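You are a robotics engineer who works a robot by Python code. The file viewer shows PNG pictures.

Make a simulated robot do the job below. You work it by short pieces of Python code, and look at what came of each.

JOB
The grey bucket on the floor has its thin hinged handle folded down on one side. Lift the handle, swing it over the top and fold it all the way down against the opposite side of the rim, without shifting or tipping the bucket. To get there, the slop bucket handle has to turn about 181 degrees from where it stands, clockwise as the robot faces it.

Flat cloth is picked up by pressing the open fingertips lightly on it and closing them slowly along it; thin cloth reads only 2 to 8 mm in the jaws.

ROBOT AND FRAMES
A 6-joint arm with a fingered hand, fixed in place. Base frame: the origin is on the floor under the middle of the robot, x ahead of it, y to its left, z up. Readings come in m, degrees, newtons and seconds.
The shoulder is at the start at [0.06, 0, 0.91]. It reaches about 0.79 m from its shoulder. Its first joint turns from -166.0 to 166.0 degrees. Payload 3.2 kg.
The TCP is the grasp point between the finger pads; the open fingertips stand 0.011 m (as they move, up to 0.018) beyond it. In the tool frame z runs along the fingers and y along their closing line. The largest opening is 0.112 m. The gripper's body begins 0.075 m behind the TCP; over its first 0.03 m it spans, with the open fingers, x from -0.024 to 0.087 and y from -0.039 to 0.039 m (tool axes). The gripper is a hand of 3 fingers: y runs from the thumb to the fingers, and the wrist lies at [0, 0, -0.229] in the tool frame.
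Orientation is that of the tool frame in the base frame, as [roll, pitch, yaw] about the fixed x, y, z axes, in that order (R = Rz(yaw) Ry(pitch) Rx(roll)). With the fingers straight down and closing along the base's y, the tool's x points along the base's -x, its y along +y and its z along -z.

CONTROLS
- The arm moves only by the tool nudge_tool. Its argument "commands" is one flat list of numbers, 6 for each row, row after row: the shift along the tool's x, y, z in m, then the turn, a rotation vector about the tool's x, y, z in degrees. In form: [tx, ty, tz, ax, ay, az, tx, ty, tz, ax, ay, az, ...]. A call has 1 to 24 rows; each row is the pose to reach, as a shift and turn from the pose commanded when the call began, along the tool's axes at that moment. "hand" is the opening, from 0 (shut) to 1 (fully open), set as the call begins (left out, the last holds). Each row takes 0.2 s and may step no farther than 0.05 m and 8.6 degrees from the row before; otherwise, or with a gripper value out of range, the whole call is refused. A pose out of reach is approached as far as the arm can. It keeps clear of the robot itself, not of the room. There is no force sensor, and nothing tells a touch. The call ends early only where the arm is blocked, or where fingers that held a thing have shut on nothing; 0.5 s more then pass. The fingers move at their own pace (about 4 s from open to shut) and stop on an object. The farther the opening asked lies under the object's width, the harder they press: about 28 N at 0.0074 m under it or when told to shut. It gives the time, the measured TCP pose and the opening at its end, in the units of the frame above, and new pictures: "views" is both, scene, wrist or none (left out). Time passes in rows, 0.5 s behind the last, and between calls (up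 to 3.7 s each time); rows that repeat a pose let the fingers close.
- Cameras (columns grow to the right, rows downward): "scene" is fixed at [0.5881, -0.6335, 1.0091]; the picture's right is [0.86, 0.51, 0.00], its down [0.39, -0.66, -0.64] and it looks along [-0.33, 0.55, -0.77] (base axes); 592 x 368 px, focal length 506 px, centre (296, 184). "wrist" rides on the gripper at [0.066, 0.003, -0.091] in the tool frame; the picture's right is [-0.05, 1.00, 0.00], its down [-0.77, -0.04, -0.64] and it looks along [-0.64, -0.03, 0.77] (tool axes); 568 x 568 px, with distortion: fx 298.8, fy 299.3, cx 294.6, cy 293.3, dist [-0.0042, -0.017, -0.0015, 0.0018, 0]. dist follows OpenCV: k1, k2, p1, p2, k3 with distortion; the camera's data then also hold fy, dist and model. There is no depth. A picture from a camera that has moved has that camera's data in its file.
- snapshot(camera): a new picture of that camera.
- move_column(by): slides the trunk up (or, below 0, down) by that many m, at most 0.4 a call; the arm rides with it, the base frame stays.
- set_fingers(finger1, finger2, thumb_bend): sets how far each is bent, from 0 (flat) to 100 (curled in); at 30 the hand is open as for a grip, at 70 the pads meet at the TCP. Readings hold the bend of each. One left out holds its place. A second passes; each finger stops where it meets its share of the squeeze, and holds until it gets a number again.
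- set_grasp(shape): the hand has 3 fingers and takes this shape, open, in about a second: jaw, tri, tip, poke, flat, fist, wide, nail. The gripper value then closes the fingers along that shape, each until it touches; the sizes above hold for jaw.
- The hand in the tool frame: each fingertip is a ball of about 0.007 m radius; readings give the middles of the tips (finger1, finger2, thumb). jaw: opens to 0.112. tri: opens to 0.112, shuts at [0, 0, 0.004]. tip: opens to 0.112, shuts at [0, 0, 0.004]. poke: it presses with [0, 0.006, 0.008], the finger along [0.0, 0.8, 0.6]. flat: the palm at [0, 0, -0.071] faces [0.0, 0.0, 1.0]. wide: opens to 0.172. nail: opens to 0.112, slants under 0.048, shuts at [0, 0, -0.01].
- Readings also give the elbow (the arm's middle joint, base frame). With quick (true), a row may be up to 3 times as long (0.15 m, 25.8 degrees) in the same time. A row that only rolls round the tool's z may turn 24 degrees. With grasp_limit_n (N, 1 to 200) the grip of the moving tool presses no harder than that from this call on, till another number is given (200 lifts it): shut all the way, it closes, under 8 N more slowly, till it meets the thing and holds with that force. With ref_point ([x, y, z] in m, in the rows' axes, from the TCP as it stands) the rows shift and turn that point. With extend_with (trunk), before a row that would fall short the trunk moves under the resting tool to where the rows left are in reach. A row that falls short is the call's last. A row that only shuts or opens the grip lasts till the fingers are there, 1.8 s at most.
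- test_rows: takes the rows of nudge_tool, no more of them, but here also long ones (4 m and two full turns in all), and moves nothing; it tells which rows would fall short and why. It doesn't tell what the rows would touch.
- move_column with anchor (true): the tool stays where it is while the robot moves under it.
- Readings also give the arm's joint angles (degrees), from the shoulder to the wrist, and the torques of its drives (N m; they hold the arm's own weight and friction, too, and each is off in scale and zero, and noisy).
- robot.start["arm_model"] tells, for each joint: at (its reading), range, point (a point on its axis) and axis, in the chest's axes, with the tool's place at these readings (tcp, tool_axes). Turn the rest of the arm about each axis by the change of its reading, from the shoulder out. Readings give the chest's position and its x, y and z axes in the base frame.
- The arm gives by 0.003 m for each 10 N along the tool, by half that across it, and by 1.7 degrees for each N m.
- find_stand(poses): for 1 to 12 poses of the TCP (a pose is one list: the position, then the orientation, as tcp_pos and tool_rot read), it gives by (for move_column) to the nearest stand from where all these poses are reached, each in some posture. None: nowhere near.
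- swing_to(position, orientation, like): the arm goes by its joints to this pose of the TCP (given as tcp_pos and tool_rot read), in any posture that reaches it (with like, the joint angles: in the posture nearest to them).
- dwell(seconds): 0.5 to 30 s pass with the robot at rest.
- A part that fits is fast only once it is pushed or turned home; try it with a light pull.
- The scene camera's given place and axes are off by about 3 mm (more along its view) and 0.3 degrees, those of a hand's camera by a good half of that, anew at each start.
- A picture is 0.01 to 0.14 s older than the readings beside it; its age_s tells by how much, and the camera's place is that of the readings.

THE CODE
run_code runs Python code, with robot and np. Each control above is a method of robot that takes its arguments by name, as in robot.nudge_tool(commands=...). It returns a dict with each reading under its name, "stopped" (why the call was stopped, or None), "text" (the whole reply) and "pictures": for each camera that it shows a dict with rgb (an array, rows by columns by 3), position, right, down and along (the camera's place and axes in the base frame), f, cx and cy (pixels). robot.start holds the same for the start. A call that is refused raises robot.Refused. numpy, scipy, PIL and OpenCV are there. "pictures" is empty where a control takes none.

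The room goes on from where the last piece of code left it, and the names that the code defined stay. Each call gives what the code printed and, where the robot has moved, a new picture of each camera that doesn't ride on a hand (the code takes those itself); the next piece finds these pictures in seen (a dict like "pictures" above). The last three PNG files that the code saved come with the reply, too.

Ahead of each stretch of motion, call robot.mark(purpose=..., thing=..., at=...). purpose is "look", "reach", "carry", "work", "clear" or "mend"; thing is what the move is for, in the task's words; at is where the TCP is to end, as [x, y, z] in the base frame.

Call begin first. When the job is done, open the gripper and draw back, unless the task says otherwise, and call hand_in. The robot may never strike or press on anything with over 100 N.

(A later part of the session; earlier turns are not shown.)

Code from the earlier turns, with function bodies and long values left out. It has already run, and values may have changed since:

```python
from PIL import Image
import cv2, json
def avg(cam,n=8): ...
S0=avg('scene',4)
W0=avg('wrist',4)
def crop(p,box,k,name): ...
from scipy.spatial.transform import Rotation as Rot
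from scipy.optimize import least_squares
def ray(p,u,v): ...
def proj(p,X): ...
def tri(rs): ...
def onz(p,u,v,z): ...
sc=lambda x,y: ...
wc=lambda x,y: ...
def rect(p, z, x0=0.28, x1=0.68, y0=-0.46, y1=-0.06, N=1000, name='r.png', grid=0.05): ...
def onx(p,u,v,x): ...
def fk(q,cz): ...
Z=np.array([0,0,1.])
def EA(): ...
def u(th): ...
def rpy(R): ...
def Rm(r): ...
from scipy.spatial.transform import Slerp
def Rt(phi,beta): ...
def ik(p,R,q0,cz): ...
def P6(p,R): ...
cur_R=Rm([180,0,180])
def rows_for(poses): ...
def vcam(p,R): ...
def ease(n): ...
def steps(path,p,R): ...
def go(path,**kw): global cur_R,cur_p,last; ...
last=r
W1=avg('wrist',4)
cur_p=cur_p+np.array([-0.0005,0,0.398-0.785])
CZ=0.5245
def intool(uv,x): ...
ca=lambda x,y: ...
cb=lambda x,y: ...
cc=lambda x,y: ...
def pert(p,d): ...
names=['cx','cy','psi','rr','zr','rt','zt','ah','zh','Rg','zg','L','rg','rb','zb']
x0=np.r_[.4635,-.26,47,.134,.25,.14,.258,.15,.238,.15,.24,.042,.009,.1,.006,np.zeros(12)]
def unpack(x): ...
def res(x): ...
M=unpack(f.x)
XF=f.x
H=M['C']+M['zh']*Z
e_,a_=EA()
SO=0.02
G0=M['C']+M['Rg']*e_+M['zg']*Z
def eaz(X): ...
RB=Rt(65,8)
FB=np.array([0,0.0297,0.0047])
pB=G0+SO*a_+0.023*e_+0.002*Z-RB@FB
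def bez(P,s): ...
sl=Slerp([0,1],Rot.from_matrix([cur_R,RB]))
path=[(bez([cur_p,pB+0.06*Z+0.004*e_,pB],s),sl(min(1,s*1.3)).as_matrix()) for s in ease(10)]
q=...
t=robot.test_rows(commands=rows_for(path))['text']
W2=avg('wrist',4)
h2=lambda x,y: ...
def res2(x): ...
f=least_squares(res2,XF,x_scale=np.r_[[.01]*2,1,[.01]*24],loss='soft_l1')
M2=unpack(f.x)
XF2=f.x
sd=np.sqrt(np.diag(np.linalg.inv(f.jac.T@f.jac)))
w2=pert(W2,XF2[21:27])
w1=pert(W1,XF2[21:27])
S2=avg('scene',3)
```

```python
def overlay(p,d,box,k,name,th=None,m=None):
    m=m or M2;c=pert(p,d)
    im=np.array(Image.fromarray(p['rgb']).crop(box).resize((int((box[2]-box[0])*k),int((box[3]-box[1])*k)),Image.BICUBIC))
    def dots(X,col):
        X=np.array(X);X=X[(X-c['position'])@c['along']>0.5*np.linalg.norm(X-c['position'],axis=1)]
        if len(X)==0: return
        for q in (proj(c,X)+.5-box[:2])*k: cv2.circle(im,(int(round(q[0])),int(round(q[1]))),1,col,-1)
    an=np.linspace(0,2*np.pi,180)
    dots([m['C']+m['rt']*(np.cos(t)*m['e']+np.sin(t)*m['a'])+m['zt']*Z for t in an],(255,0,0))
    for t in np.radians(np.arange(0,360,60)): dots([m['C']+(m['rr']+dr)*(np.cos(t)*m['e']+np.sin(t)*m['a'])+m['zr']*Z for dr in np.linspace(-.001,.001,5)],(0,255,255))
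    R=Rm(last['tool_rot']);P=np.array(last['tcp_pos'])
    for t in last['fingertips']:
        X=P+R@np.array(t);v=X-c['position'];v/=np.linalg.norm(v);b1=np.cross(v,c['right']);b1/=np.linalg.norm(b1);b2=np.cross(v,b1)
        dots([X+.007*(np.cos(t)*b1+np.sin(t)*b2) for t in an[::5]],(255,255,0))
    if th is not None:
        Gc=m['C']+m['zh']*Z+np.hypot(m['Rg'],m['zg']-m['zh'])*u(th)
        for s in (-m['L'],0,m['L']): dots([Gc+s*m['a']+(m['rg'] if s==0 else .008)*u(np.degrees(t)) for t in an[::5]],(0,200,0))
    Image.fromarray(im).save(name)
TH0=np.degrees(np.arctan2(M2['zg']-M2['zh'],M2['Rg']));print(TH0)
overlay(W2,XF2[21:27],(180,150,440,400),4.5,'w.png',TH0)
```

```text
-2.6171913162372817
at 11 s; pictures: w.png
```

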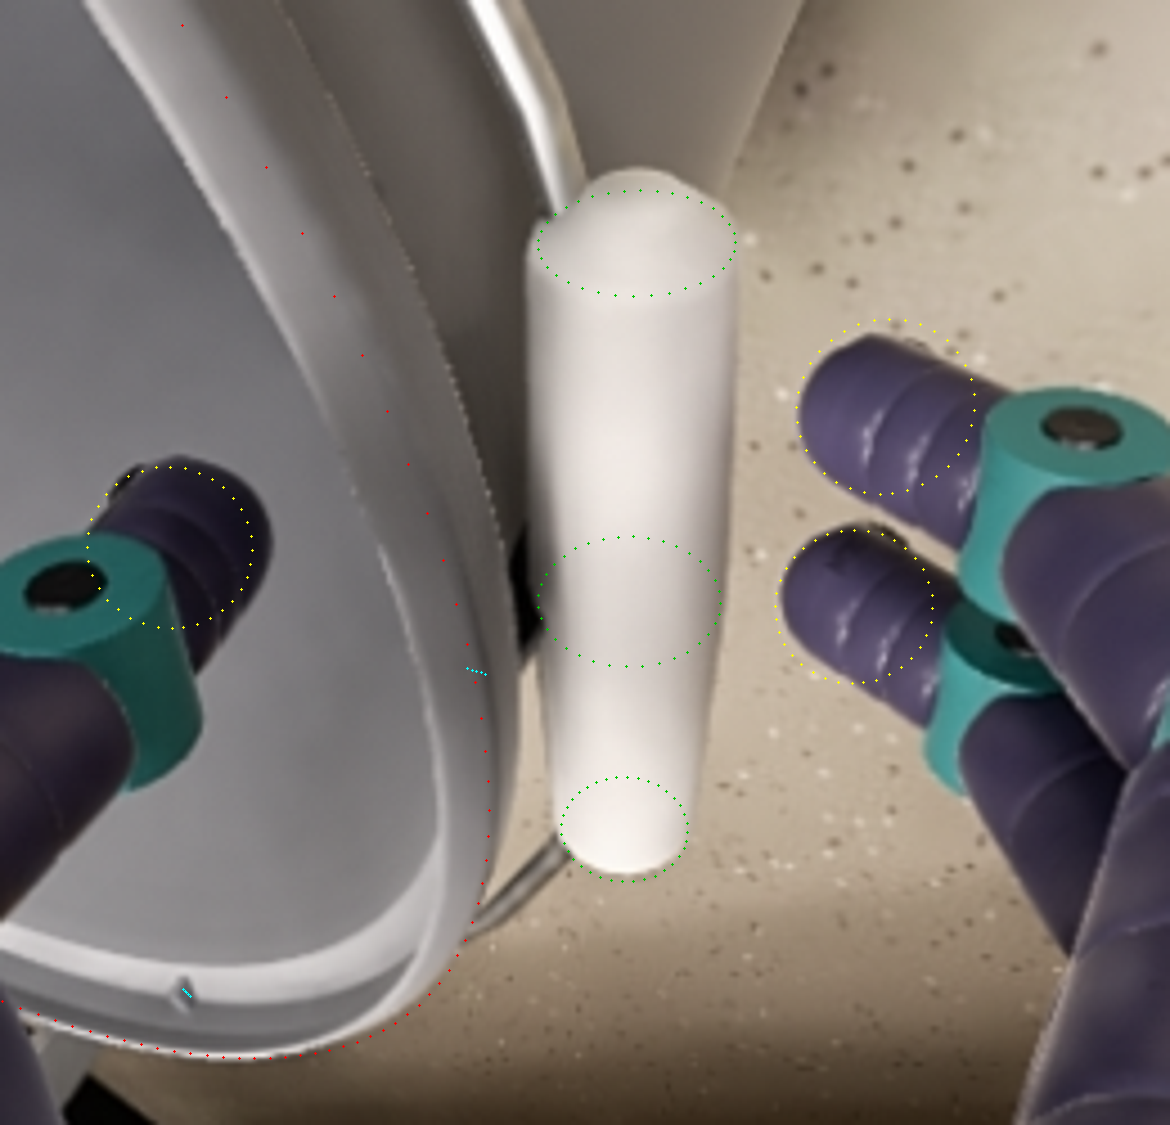

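```python
psi=M2['psi'];H=M2['C']+M2['zh']*Z;RH=0.1446;e_,a_=EA();C0=M2['C']
def at(e,z,s=SO): return C0+e*e_+s*a_+z*Z
print(eaz(cur_p+cur_R@FB),eaz(np.array(last['tcp_pos'])+Rm(last['tool_rot'])@FB))
pts=[(.1665,.231),(.164,.223),(.159,.2165),(.1525,.215),(.1497,.218),(.1495,.2225),(.1495,.2275),(.1495,.233),(.1495,.238)]
path=[(at(*q)-RB@FB,RB) for q in pts]
robot.mark(purpose='work',thing='bucket handle',at=[float(x) for x in path[-1][0]])
r=go(path)
print(eaz(np.array(last['tcp_pos'])+Rm(last['tool_rot'])@FB)*1000)
W3=avg('wrist',3);overlay(W3,XF2[21:27],(60,60,480,440),2.8,'w.png',3.5)
S3=avg('scene',3);overlay(S3,XF2[15:21],(240,208,480,368),5,'s.png',3.5)
```

```text
[0.167 0.02  0.237] [0.167 0.021 0.24 ]
t: 13.6
tcp_pos: [0.5362, -0.1603, 0.2559]
tool_rot: [-154.8, 7.0, 140.7]
width: 0.0463
shape: jaw
bend: [53.0, 53.0, 54.0]
fingertips: [[0.0104, 0.0297, 0.0047], [-0.0097, 0.0299, 0.0042], [0.0002, -0.031, 0.0037]]
joint angles: [7.6, 71.6, 0.0, 54.0, -49.3, 77.1, -64.3]
joint torques: [1.32, -15.02, -0.73, -3.37, -0.24, 0.35, -0.2]
elbow: [0.3477, -0.0368, 0.5859]
joints allow a turn about the tool's z of: [230.0, -100.0]
trunk travel left (down, up): [-0.008, 0.582]
chest position: [-0.0008, -0.0004, 0.5248]
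chest axes: [[1.0, 0.0001, 0.0], [-0.0001, 1.0, 0.0], [0.0, 0.0, 1.0]]
err [ 0.001 -0.001  0.001] [-0.039  0.144 -0.273]
[149.532  19.111 239.128]
at 14 s; pictures: scene, w.png, s.png
```

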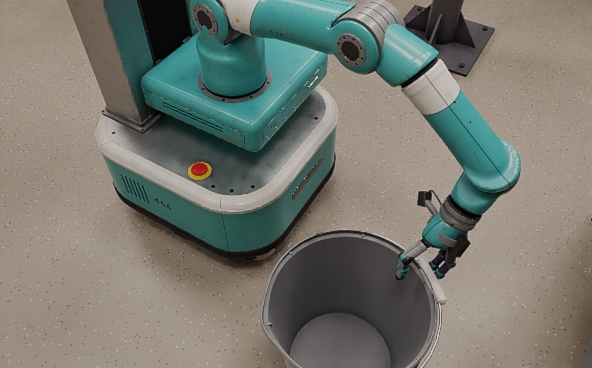

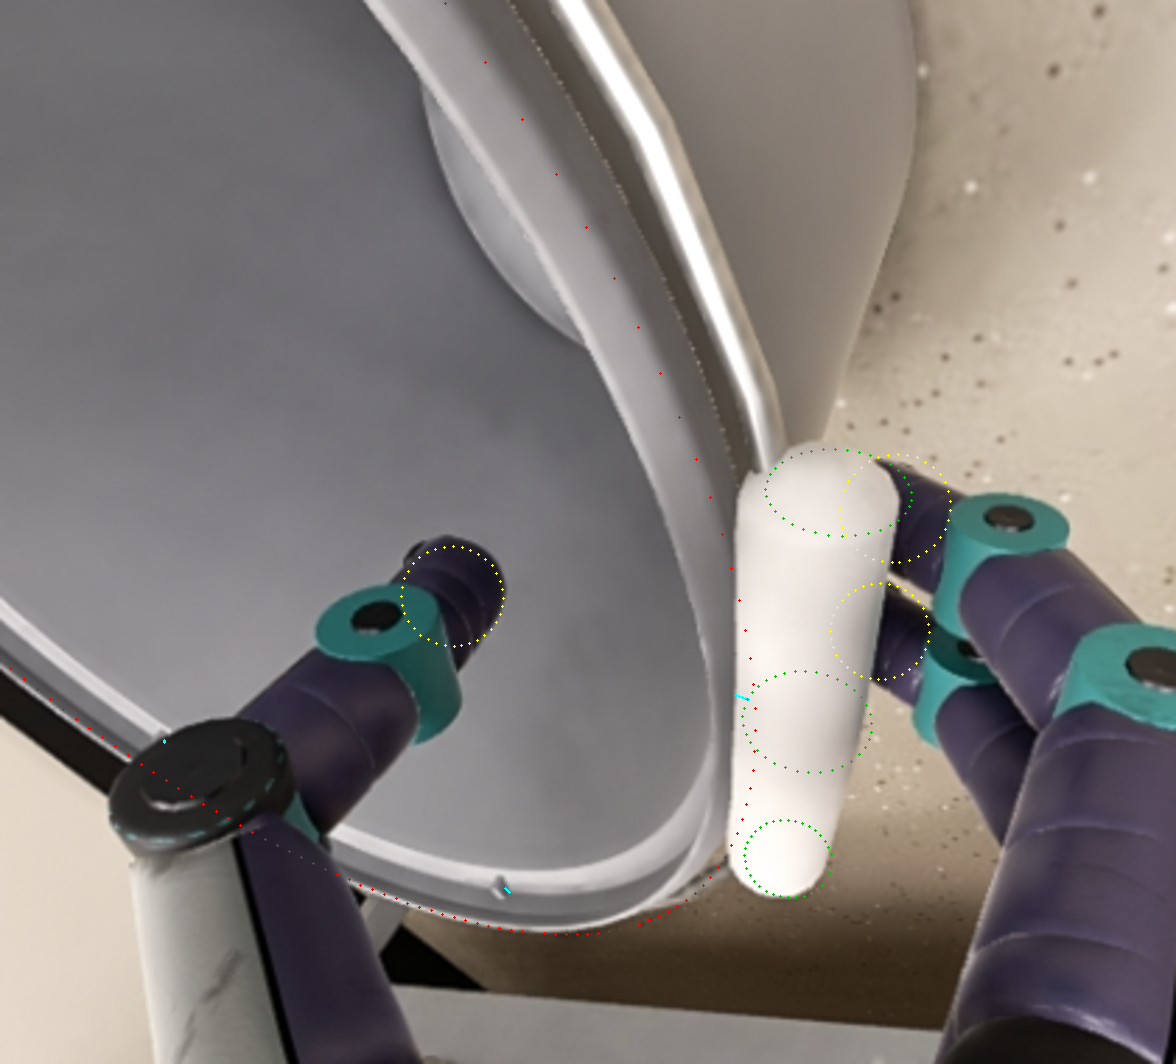

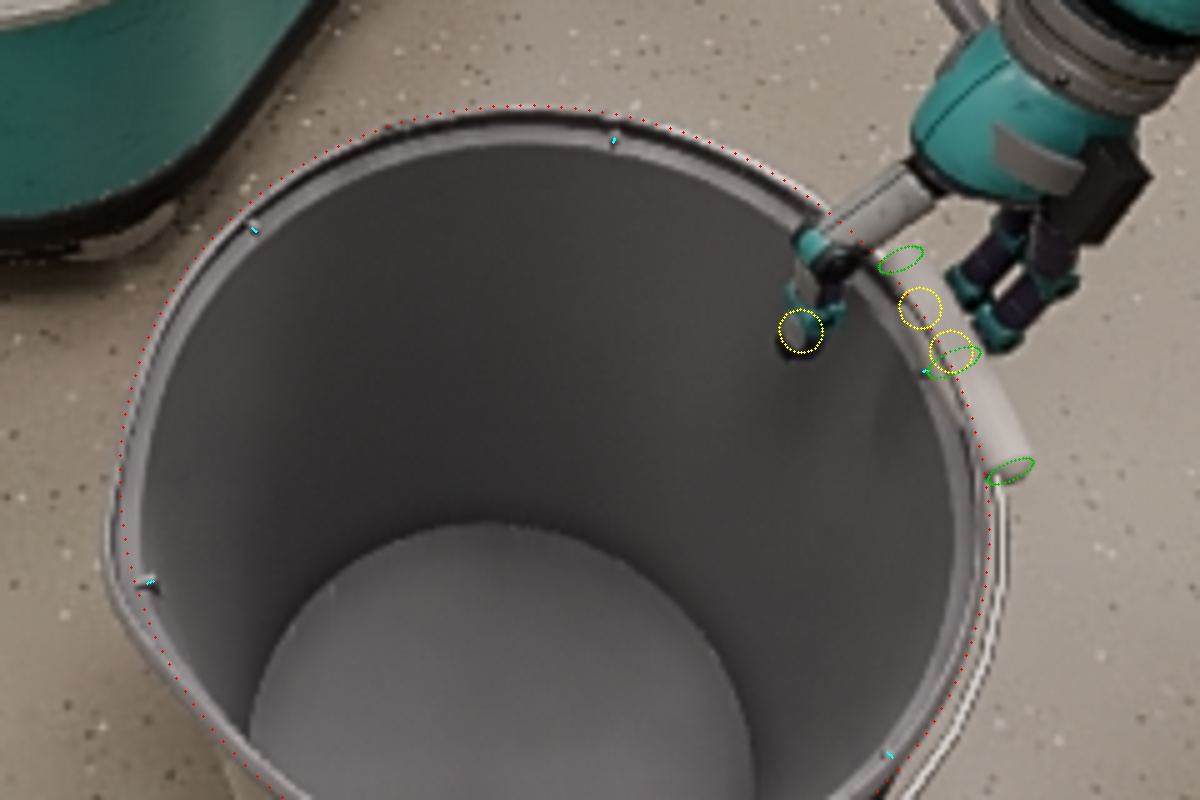

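```python
def shift(Sa,Sb=S0):
    out=[]
    for (x,y) in [(290,253),(363,236),(270,325),(340,313),(425,350)]:
        g=lambda S:cv2.GaussianBlur(cv2.cvtColor(S['rgb'],cv2.COLOR_RGB2GRAY).astype(np.float32),(0,0),.8)[y-14:y+14,x-14:x+14]
        try: out.append(cv2.findTransformECC(g(Sb),g(Sa),np.eye(2,3,dtype=np.float32),cv2.MOTION_TRANSLATION,(3,50,1e-5),None,1)[1][:,2])
        except Exception: out.append([np.nan]*2)
    return np.round(out,2).tolist()
print(shift(S2));print(shift(S3))
def gripfit(W,edges,ends):
    c=pert(W,XF2[21:27])
    def f(x):
        Gc=at(x[0],x[1],x[2]);o_=[]
        for uv in edges:
            o,d=ray(c,*uv);n=np.cross(d,a_);n/=np.linalg.norm(n);o_.append(2000*(abs((Gc-o)@n)-M2['rg']))
        for s,uv in ends: o_.extend(.5*(proj(c,Gc+s*M2['L']*a_)[0]-np.array(uv)))
        o_.append(x[2]/0.001)
        return o_
    s=least_squares(f,eaz(cur_p)[[0,2,1]]*[1,1,0]+[0.01,0,0],x_scale=.01);x=s.x
    return x.round(4),np.degrees(np.arctan2(x[1]-H[2],x[0])),np.hypot(x[0],x[1]-H[2]),np.round(s.fun,1)
k=lambda x,y:(60+x/2.8-.5,60+y/2.8-.5)
print(gripfit(W3,[k(736,620),k(884,600),k(733,700),k(870,700)],[(1,k(819,500)),(-1,k(778,862))]))
```

```text
[[0.09000000357627869, 0.009999999776482582], [-0.05000000074505806, -0.05999999865889549], [-0.07999999821186066, 0.10999999940395355], [0.3100000023841858, -0.07999999821186066], [0.019999999552965164, -0.009999999776482582]]
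[[0.10000000149011612, -0.03999999910593033], [-0.46000000834465027, -0.019999999552965164], [-0.14000000059604645, 0.15000000596046448], [-0.009999999776482582, -0.03999999910593033], [0.07000000029802322, 0.03999999910593033]]
(array([ 0.143,  0.254, -0.001]), np.float64(4.092707826011956), np.float64(0.14331884424824692), array([-0.6, -1.2, -0.4,  0.7,  0.5, -0.3,  0. ,  0.1, -0.5]))
at 14 s; pictures: none, as the robot has not moved
```

```python
pts=[(.1490,.243),(.1486,.250),(.1484,.257),(.1470,.264),(.1435,.271),(.139,.2785),(.1355,.285),(.1335,.289)]
path=[(at(*q)-RB@FB,RB) for q in pts]
robot.mark(purpose='work',thing='bucket handle',at=[float(x) for x in path[-1][0]])
r=go(path)
print(eaz(np.array(last['tcp_pos'])+Rm(last['tool_rot'])@FB)*1000)
W4=avg('wrist',3);overlay(W4,XF2[21:27],(60,60,480,440),2.8,'w.png',25.5)
S4=avg('scene',3);overlay(S4,XF2[15:21],(240,188,480,368),5,'s.png',25.5);print(np.array(shift(S4)))
```

```text
t: 15.5
tcp_pos: [0.5251, -0.1718, 0.306]
tool_rot: [-154.8, 7.0, 140.7]
width: 0.0453
shape: jaw
bend: [53.0, 54.0, 54.0]
fingertips: [[0.0104, 0.0297, 0.0047], [-0.0097, 0.0299, 0.0042], [0.0002, -0.031, 0.0037]]
joint angles: [9.0, 62.8, 0.0, 61.3, -49.6, 78.1, -66.5]
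joint torques: [0.47, -14.18, -0.78, -3.72, -0.22, 0.42, -0.2]
elbow: [0.3349, -0.0449, 0.6284]
joints allow a turn about the tool's z of: [230.0, -100.0]
trunk travel left (down, up): [-0.008, 0.582]
chest position: [-0.0008, -0.0004, 0.5248]
chest axes: [[1.0, 0.0, 0.0], [0.0, 1.0, 0.0], [0.0, 0.0, 1.0]]
err [ 0.001 -0.     0.   ] [-0.039  0.144 -0.273]
[133.552  19.417 289.228]
[[-0.44  0.25]
 [-0.45  0.02]
 [-0.19  0.19]
 [ 0.09 -0.12]
 [-2.47  1.98]]
at 15 s; pictures: scene, w.png, s.png
```

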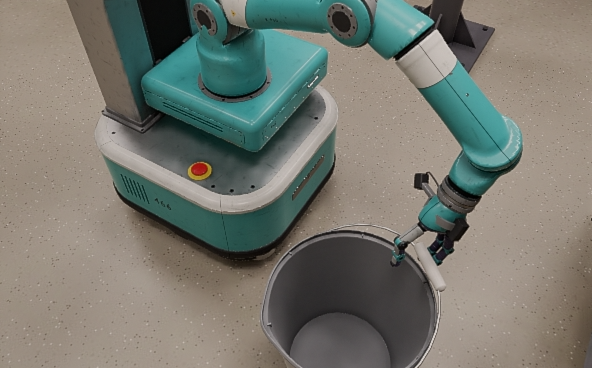

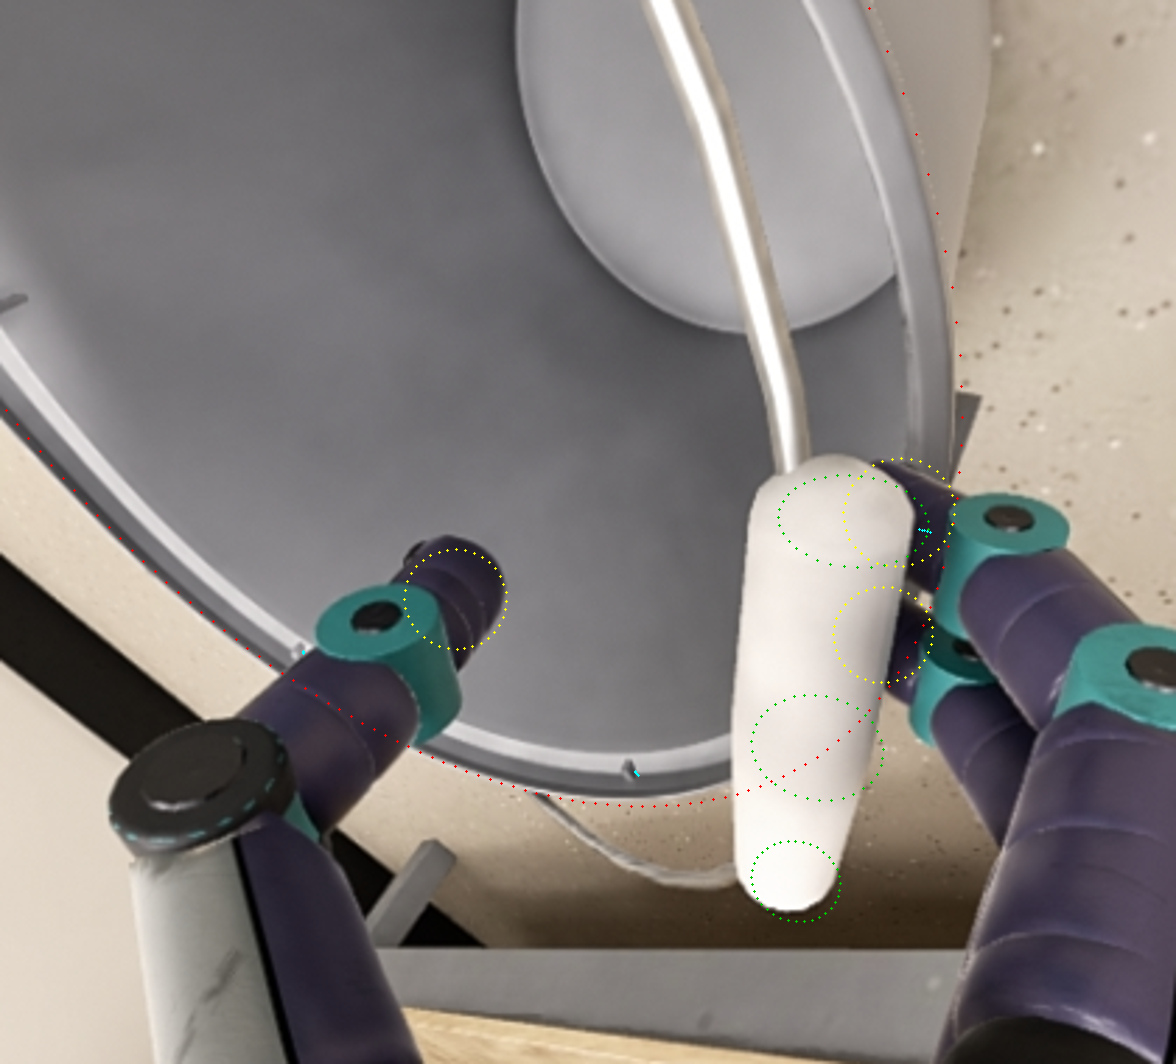

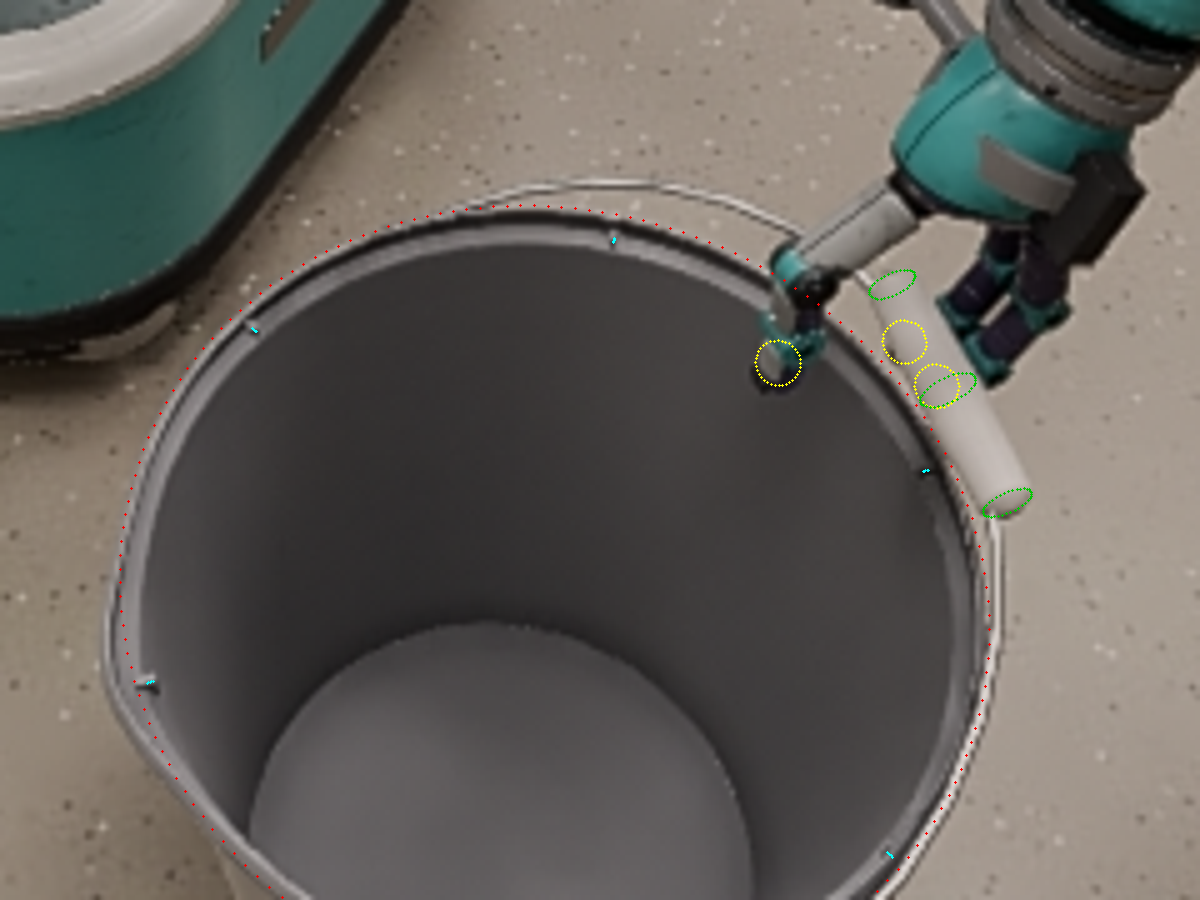

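```python
g=gripfit(W4,[k(740,620),k(901,620),k(733,720),k(882,720)],[(1,k(831,512)),(-1,k(787,876))]);print(g)
Gn=at(g[0][0],g[0][1]);gt=cur_R.T@(Gn-cur_p);print(gt)
th0=g[1];Rn=g[2];RH=0.1435
def pose(th,ph,be,gy,gz,s,ro=0,R_=None):
    R=Rt(ph,be)@Rot.from_euler('z',ro,degrees=True).as_matrix()
    return H+(R_ or RH)*u(th)+s*a_-R@np.array([0,gy,gz]),R
path=[];E=ease(24)
for i,s in enumerate(E):
    c=min(1,(i+1)/8)
    gy=gt[1]+(0.005-gt[1])*c-0.008*np.clip((s-.45)/.4,0,1)
    gz=gt[2]+(-0.014-gt[2])*min(1,(i+1)/6)
    path.append(pose(th0+(150-th0)*s,65+(122-65)*s,8-3*s,gy,gz,SO-gt[0]+(0.027-SO+gt[0])*s,R_=Rn+(RH-Rn)*c))
q=np.array(last['joint angles'])
for p,R in path[::3]+path[-1:]:
    q,er=ik(p,R,q,CZ);print(eaz(p),q.round(0),round(er,4))
t=robot.test_rows(commands=rows_for(path))['text'];print(t,steps(path,cur_p,cur_R),eaz(cur_p))
assert t.startswith('every') and abs(Rn-RH)<0.004 and abs(th0-25.5)<2
robot.mark(purpose='work',thing='bucket handle',at=[float(x) for x in path[-1][0]])
r=go(path,hand=0.08)
W5=avg('wrist',3);overlay(W5,XF2[21:27],(60,60,480,440),2.8,'w.png',150)
S5=avg('scene',3);overlay(S5,XF2[15:21],(160,188,460,368),4.5,'s.png',150);print(np.array(shift(S5)))
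```

```text
(array([0.129, 0.307, 0.001]), np.float64(26.18698760007494), np.float64(0.14317369408239053), array([ 0.3,  0.1,  1.2,  1.4,  0.3,  0.4, -0.6,  0.4,  0.7]))
[-0.002  0.018 -0.009]
[0.109 0.021 0.306] [  9.  62.   0.  62. -49.  77. -66.] 0.0
[0.102 0.021 0.319] [ 11.  58.   0.  67. -45.  73. -67.] 0.0
[0.076 0.021 0.347] [ 17.  48.   0.  78. -35.  63. -72.] 0.0
[0.033 0.022 0.368] [ 26.  41.   0.  87. -21.  55. -84.] 0.0
[-0.014  0.023  0.373] [  37.   38.    0.   92.   -5.   51. -103.] 0.0
[-0.058  0.024  0.36 ] [  48.   40.    0.   92.    9.   53. -125.] 0.0
[-0.094  0.025  0.333] [  57.   47.    0.   89.   19.   59. -143.] 0.0
[-0.112  0.026  0.31 ] [  62.   53.    0.   85.   22.   64. -151.] 0.0
[-0.114  0.026  0.305] [  62.   54.    0.   84.   22.   65. -153.] 0.0
every row is in reach
fingertips at the last pose, as now bent (base frame): [[0.382, -0.304, 0.318], [0.396, -0.319, 0.32], [0.353, -0.349, 0.287]] [0.016 3.171] [0.109 0.021 0.306]
t: 20.6
tcp_pos: [0.3695, -0.3321, 0.305]
tool_rot: [148.0, 4.1, 134.3]
width: 0.0015
shape: jaw
bend: [69.0, 67.0, 70.0]
fingertips: [[0.0106, 0.0064, 0.0052], [-0.0098, 0.012, 0.0039], [-0.0004, -0.0059, 0.004]]
joint angles: [62.3, 54.0, 0.0, 84.1, 22.0, 64.9, -152.3]
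joint torques: [0.91, -12.96, -0.95, -3.03, 0.33, 0.49, -0.21]
elbow: [0.1799, -0.2296, 0.6701]
joints allow a turn about the tool's z of: [320.0, -20.0]
trunk travel left (down, up): [-0.008, 0.582]
chest position: [-0.0008, -0.0005, 0.5248]
chest axes: [[1.0, 0.0, 0.0], [0.0, 1.0, 0.0001], [0.0, -0.0001, 1.0]]
err [ 0.    -0.001 -0.   ] [0.11  0.034 0.207]
[[ 0.95 -0.48]
 [ 4.19 -1.54]
 [  nan   nan]
 [ 2.31 -1.7 ]
 [ 2.36 -1.21]]
at 21 s; pictures: scene, w.png, s.png
```

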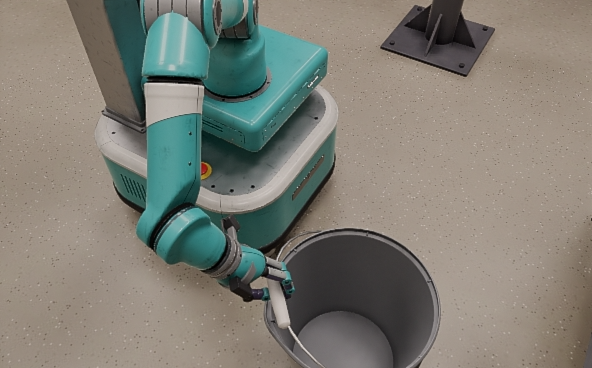

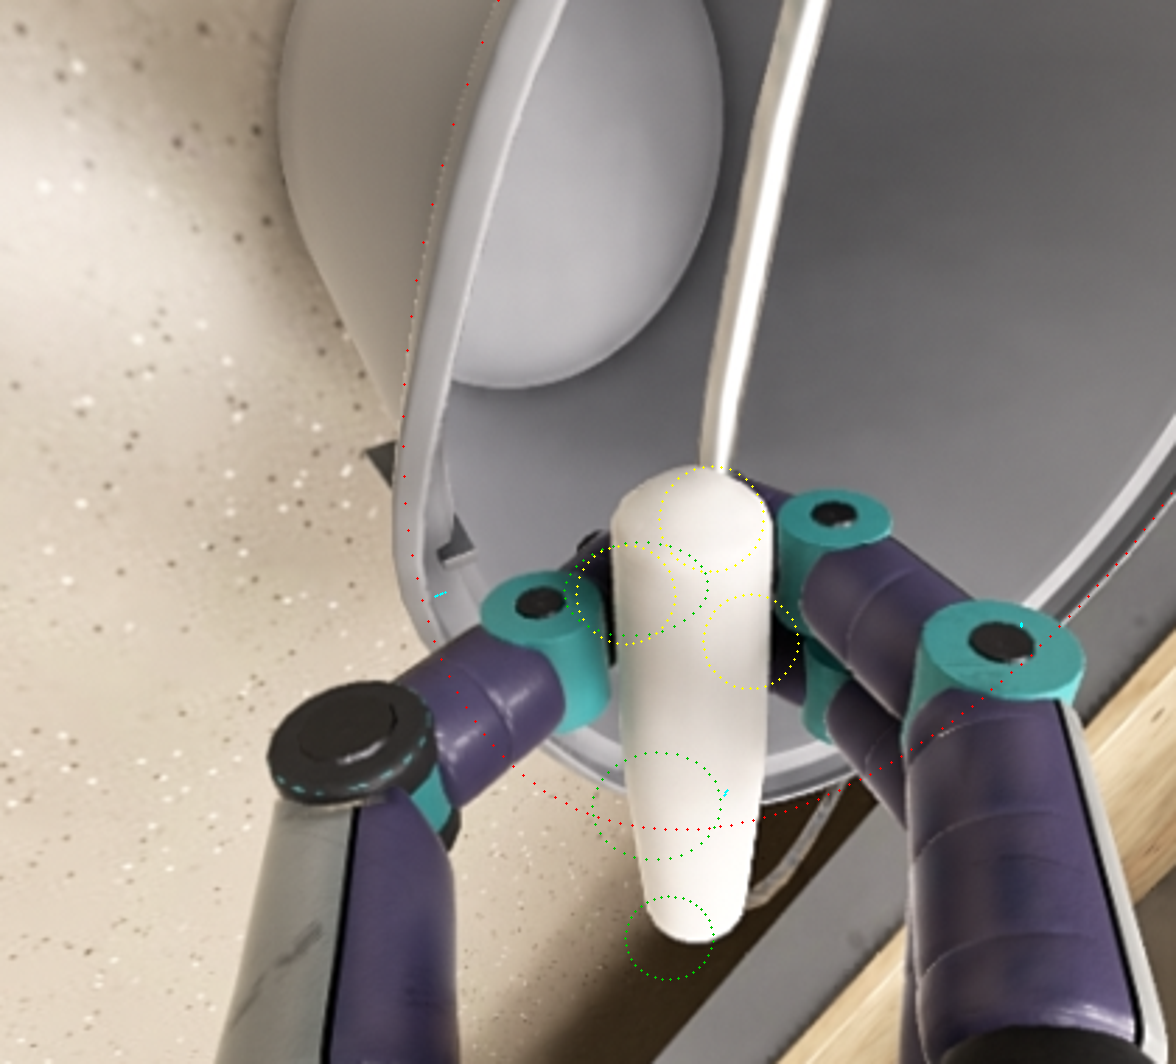

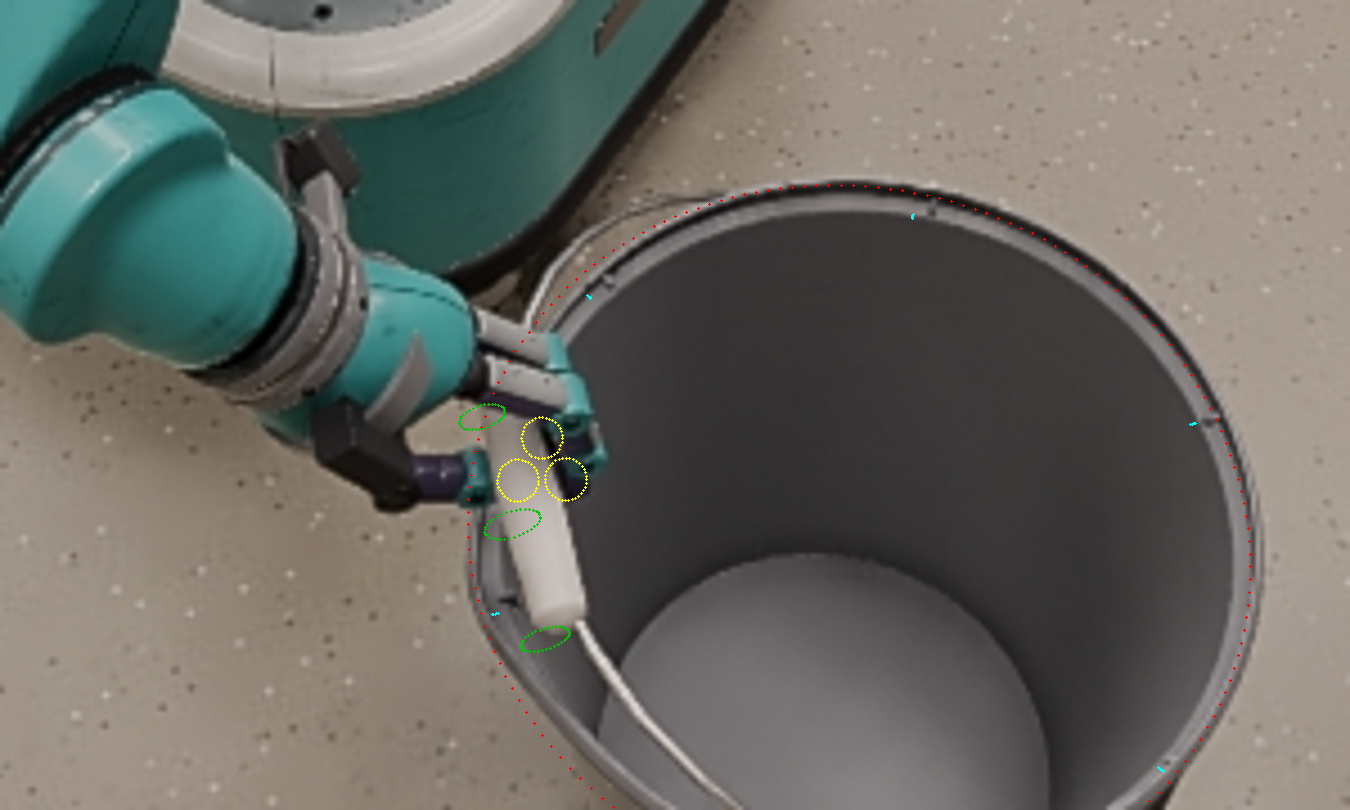

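```python
crop(S5,(240,208,480,368),6,'s.png');crop(W5,(0,0,568,568),2,'w.png')
```

```text
at 21 s; pictures: s.png, w.png
```

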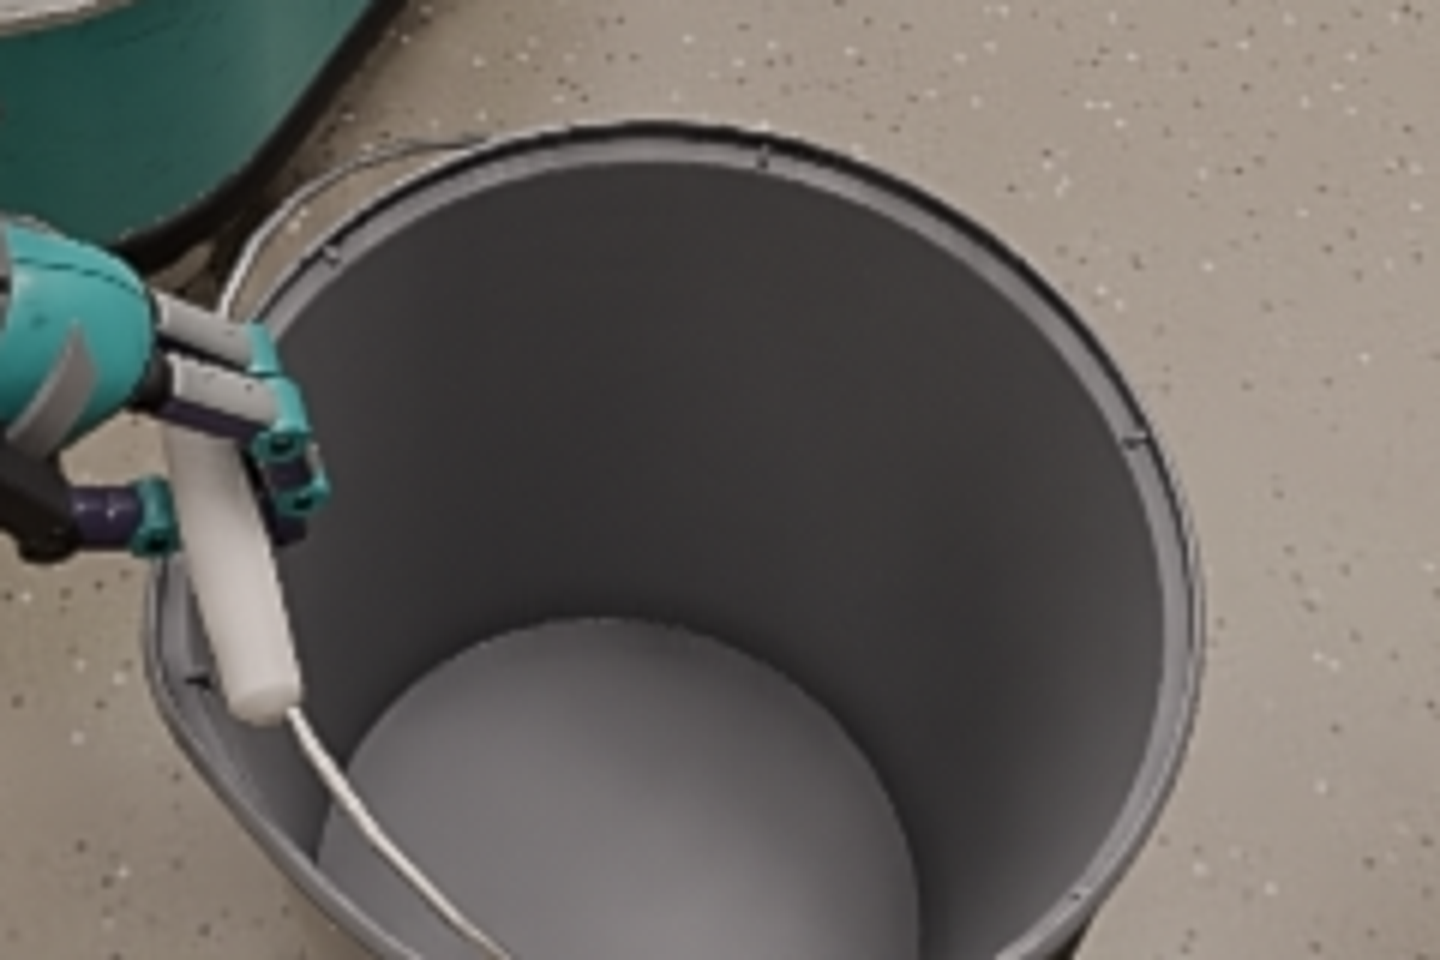

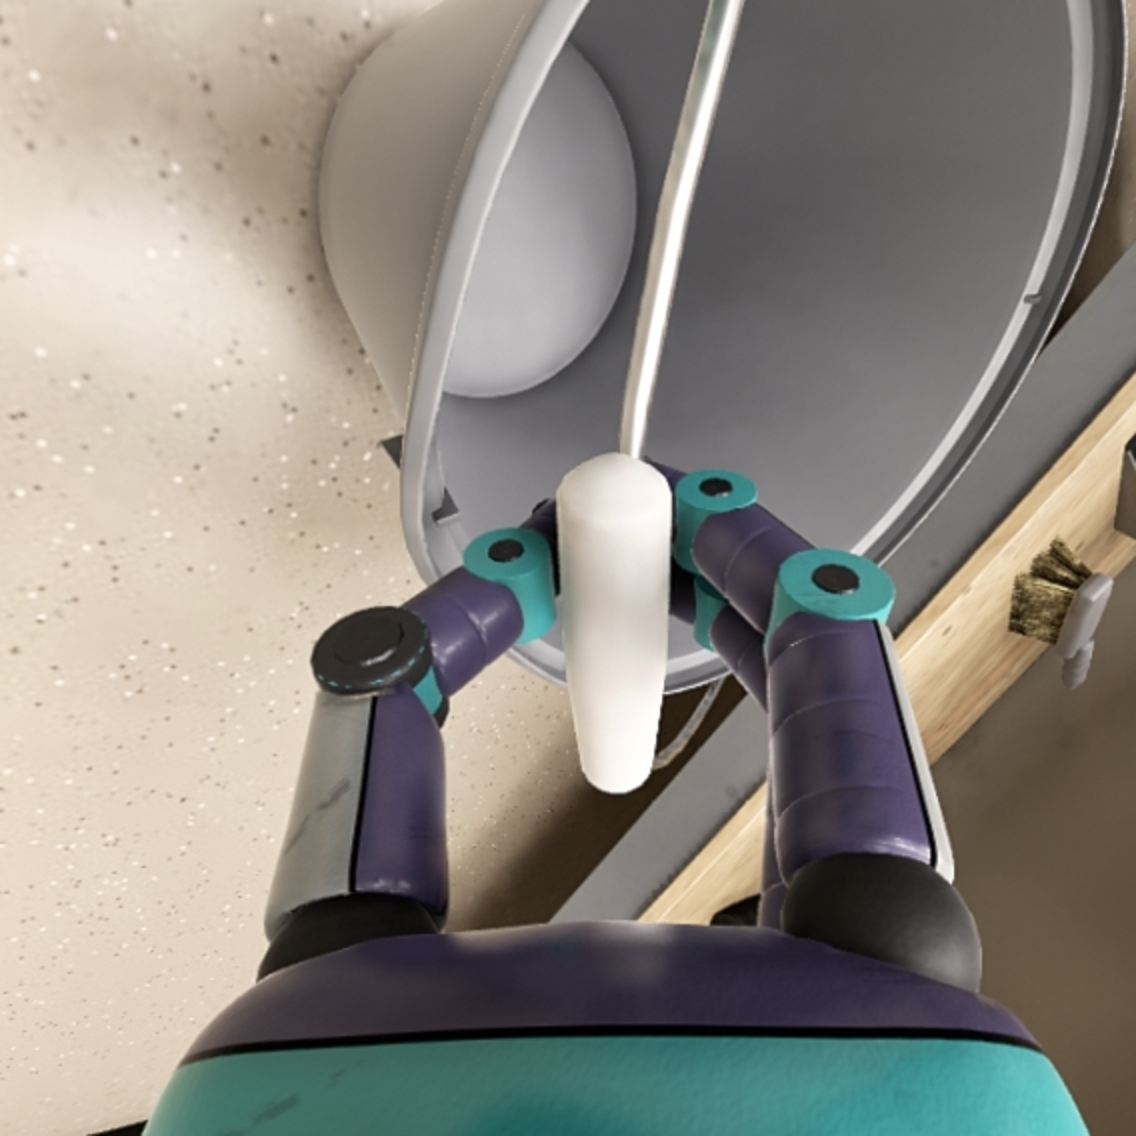

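```python
def pol(r,an,z): return r*(np.cos(np.radians(an))*e_+np.sin(np.radians(an))*a_)+z*Z
sP=pert(S0,XF2[15:21])
rib0={180:(178,705),120:(303,270),60:(738,170),0:(1113,445),-60:(1062,905)}
off0={an:proj(sP,C0+pol(M2['rr'],an,M2['zr']))[0]-np.array(sc(*uv)) for an,uv in rib0.items()}
def bfit(sr,sb,W=None,wr={},wb=[],tilt=True):
    w=pert(W,XF2[21:27]) if W is not None else None
    def f(x):
        R=Rot.from_rotvec(x[3]*e_+x[4]*a_+x[5]*Z).as_matrix();T=C0+x[0]*e_+x[1]*a_+x[2]*Z;o_=[]
        for an,uv in sr.items(): o_.extend(proj(sP,T+R@pol(M2['rr'],an,M2['zr']))[0]-np.array(sc(*uv))-off0[an])
        for an,uv in wr.items(): o_.extend(.5*(proj(w,T+R@pol(M2['rr'],an,M2['zr']))[0]-np.array(h2(*uv))))
        for c,uvs in ((sP,[sc(*q) for q in sb]),(w,[h2(*q) for q in wb])):
            for uv in uvs:
                o,d=ray(c,*uv);o=R.T@(o-T);d=R.T@d;X=o+d*(M2['zb']-o[2])/d[2];o_.append(450*(np.hypot(*X[:2])-M2['rb']))
        o_.append((x[2]-0.1*np.sqrt(x[3]**2+x[4]**2+1e-10))*1000)
        if not tilt: o_.extend(x[2:5]*1e5)
        return o_
    s=least_squares(f,np.zeros(6)+1e-4,x_scale=.01)
    print('e,a,z mm',s.x[:3]*1000,'rot e,a,z deg',np.degrees(s.x[3:]),'cost',round(s.cost,2));return s.x
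sr={180:(198,680),120:(332,253),60:(764,158),0:(1133,440),-60:(1076,895)}
sb=[(320,850),(400,705),(490,643),(610,618),(760,655),(870,755),(920,900)]
wr={180:(442,517),0:(1031,298)};wb=[(636,210),(600,75),(610,315),(490,397),(560,372)]
X5t=bfit(sr,sb,W5,wr,wb);X5=bfit(sr,sb,W5,wr,wb,False);bfit(sr,sb);bfit(sr,sb,tilt=False)
w5=pert(W5,XF2[21:27])
def gripfit2(W,edges,ends,yaw,s0,S_end=None):
    c=pert(W,XF2[21:27]);a2=Rot.from_rotvec(yaw*Z).apply(a_)
    def f(x):
        Gc=at(x[0],x[1],x[2]);o_=[]
        for uv in edges:
            o,d=ray(c,*uv);n=np.cross(d,a2);n/=np.linalg.norm(n);o_.append(2000*(abs((Gc-o)@n)-M2['rg']))
        for s,uv in ends: o_.extend(.5*(proj(c,Gc+s*M2['L']*a2)[0]-np.array(uv)))
        if S_end: o_.extend(.7*(proj(sP,Gc-M2['L']*a2)[0]-np.array(sc(*S_end))))
        o_.append((x[2]-s0)/0.001)
        return o_
    s=least_squares(f,eaz(cur_p)[[0,2,1]]*[1,1,0],x_scale=.01);print(s.x*1000,s.fun.round(1));return s.x
g5=gripfit2(W5,[h2(562,630),h2(668,630),h2(568,690),h2(664,690)],[(1,h2(614,497)),(-1,h2(616,768))],X5[5],X5[1]-0.125*X5[5],(264,706))
print('tool',cur_R.T@(at(*g5)+0.02*a_-np.array(last['tcp_pos'])),'R',np.hypot(g5[0]-X5[0],g5[1]-H[2]),'th',np.degrees(np.arctan2(g5[1]-H[2],g5[0]-X5[0])))
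print('spout W1');
for uv in [cc(62,350),cc(60,450),cc(66,560),cc(78,650),cc(110,730),cc(170,815),cc(260,925),cc(340,1010)]: print(eaz(onz(w1,*uv,M2['zt'])))
print('spout S0')
for uv in [sc(140,520),sc(120,620),sc(122,680),sc(140,740),sc(185,810),sc(260,895)]: print(eaz(onz(sP,*uv,M2['zt']-.002)))
```

```text
e,a,z mm [ 6.268  2.471 -1.054] rot e,a,z deg [-0.111 -0.05  -1.251] cost 6.02
e,a,z mm [ 5.812  2.702 -0.   ] rot e,a,z deg [-0.    -0.    -1.332] cost 7.64
e,a,z mm [6.934 0.663 0.648] rot e,a,z deg [-0.391 -0.1   -1.222] cost 0.98
e,a,z mm [ 6.826  2.039 -0.   ] rot e,a,z deg [-0.    -0.    -1.093] cost 1.87
[-119.243  317.476    5.754] [ 0.9  0.7  0.9  1.1  0.1 -0.   0.   0.9 -0.5 -0.5  0.1]
tool [-0.     0.003 -0.013] R 0.1450754458705384 th 149.54182657236677
spout W1
[-0.114  0.077  0.261]
[-0.126  0.058  0.261]
[-0.138  0.035  0.261]
[-0.147  0.014  0.261]
[-0.148 -0.006  0.261]
[-0.142 -0.027  0.261]
[-0.129 -0.056  0.261]
[-0.114 -0.08   0.261]
spout S0
[-0.132  0.05   0.259]
[-0.144  0.023  0.259]
[-0.148  0.006  0.259]
[-0.147 -0.011  0.259]
[-0.141 -0.033  0.259]
[-0.128 -0.059  0.259]
at 21 s; pictures: none, as the robot has not moved
```

```python
C00=C0.copy();psi0=psi;e0,a0=e_.copy(),a_.copy()
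C0=C00+0.0061*e0+0.0025*a0;psi=psi0-1.25;e_,a_=EA();H=C0+M2['zh']*Z;RH=0.1443
M3=dict(M2,C=C0,e=e_,a=a_)
TB=np.array([0,-0.030,0.0037])
def Rr(ph,be,ro): return Rt(ph,be)@Rot.from_euler('z',ro,degrees=True).as_matrix()
RD=Rr(130,5,5);pD=H+0.146*u(166.5)+0.030*a_-RD@TB
print(eaz(cur_p),eaz(pD))
sl=Slerp([0,1],Rot.from_matrix([cur_R,RD]))
path=[(cur_p+(pD-cur_p)*s,sl(s).as_matrix()) for s in (0.01,0.05,0.15,0.32,0.52,0.72,0.9,1)]
t=robot.test_rows(commands=rows_for(path+[(at(-.165,.222,.03)-RD@TB,RD)]))['text'];print(t)
assert t.startswith('every')
robot.mark(purpose='work',thing='bucket handle',at=[float(x) for x in pD])
r=go(path,hand=0.40)
W6=avg('wrist',3);overlay(W6,XF2[21:27],(60,60,480,440),2.8,'w.png',160,M3)
S6=avg('scene',3);overlay(S6,XF2[15:21],(160,188,460,368),4.5,'s.png',160,M3);print(np.array(shift(S6,S5)))
```

```text
[-0.121  0.021  0.305] [-0.122  0.028  0.3  ]
every row is in reach
fingertips at the last pose, as now bent (base frame): [[0.348, -0.33, 0.246], [0.363, -0.344, 0.25], [0.347, -0.345, 0.239]]
t: 22.6
tcp_pos: [0.3622, -0.327, 0.3012]
tool_rot: [139.7, 0.8, 128.8]
width: 0.0437
shape: jaw
bend: [54.0, 54.0, 54.0]
fingertips: [[0.0106, 0.0291, 0.0049], [-0.01, 0.0296, 0.0052], [-0.0002, -0.0306, 0.0032]]
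joint angles: [66.0, 57.2, 0.0, 83.8, 26.6, 71.0, -156.2]
joint torques: [0.07, -12.85, -0.91, -3.37, 0.39, 0.83, -0.11]
elbow: [0.1678, -0.2428, 0.6576]
joints allow a turn about the tool's z of: [320.0, -10.0]
trunk travel left (down, up): [-0.008, 0.582]
chest position: [-0.0008, -0.0005, 0.5248]
chest axes: [[1.0, -0.0001, 0.0001], [0.0001, 1.0, 0.0001], [-0.0001, -0.0001, 1.0]]
err [-0.001 -0.     0.001] [-0.044 -0.166 -0.112]
[[ 2.31 -1.74]
 [ 2.49 -0.94]
 [  nan   nan]
 [ 1.28 -1.01]
 [ 1.13 -0.39]]
at 23 s; pictures: scene, w.png, s.png
```

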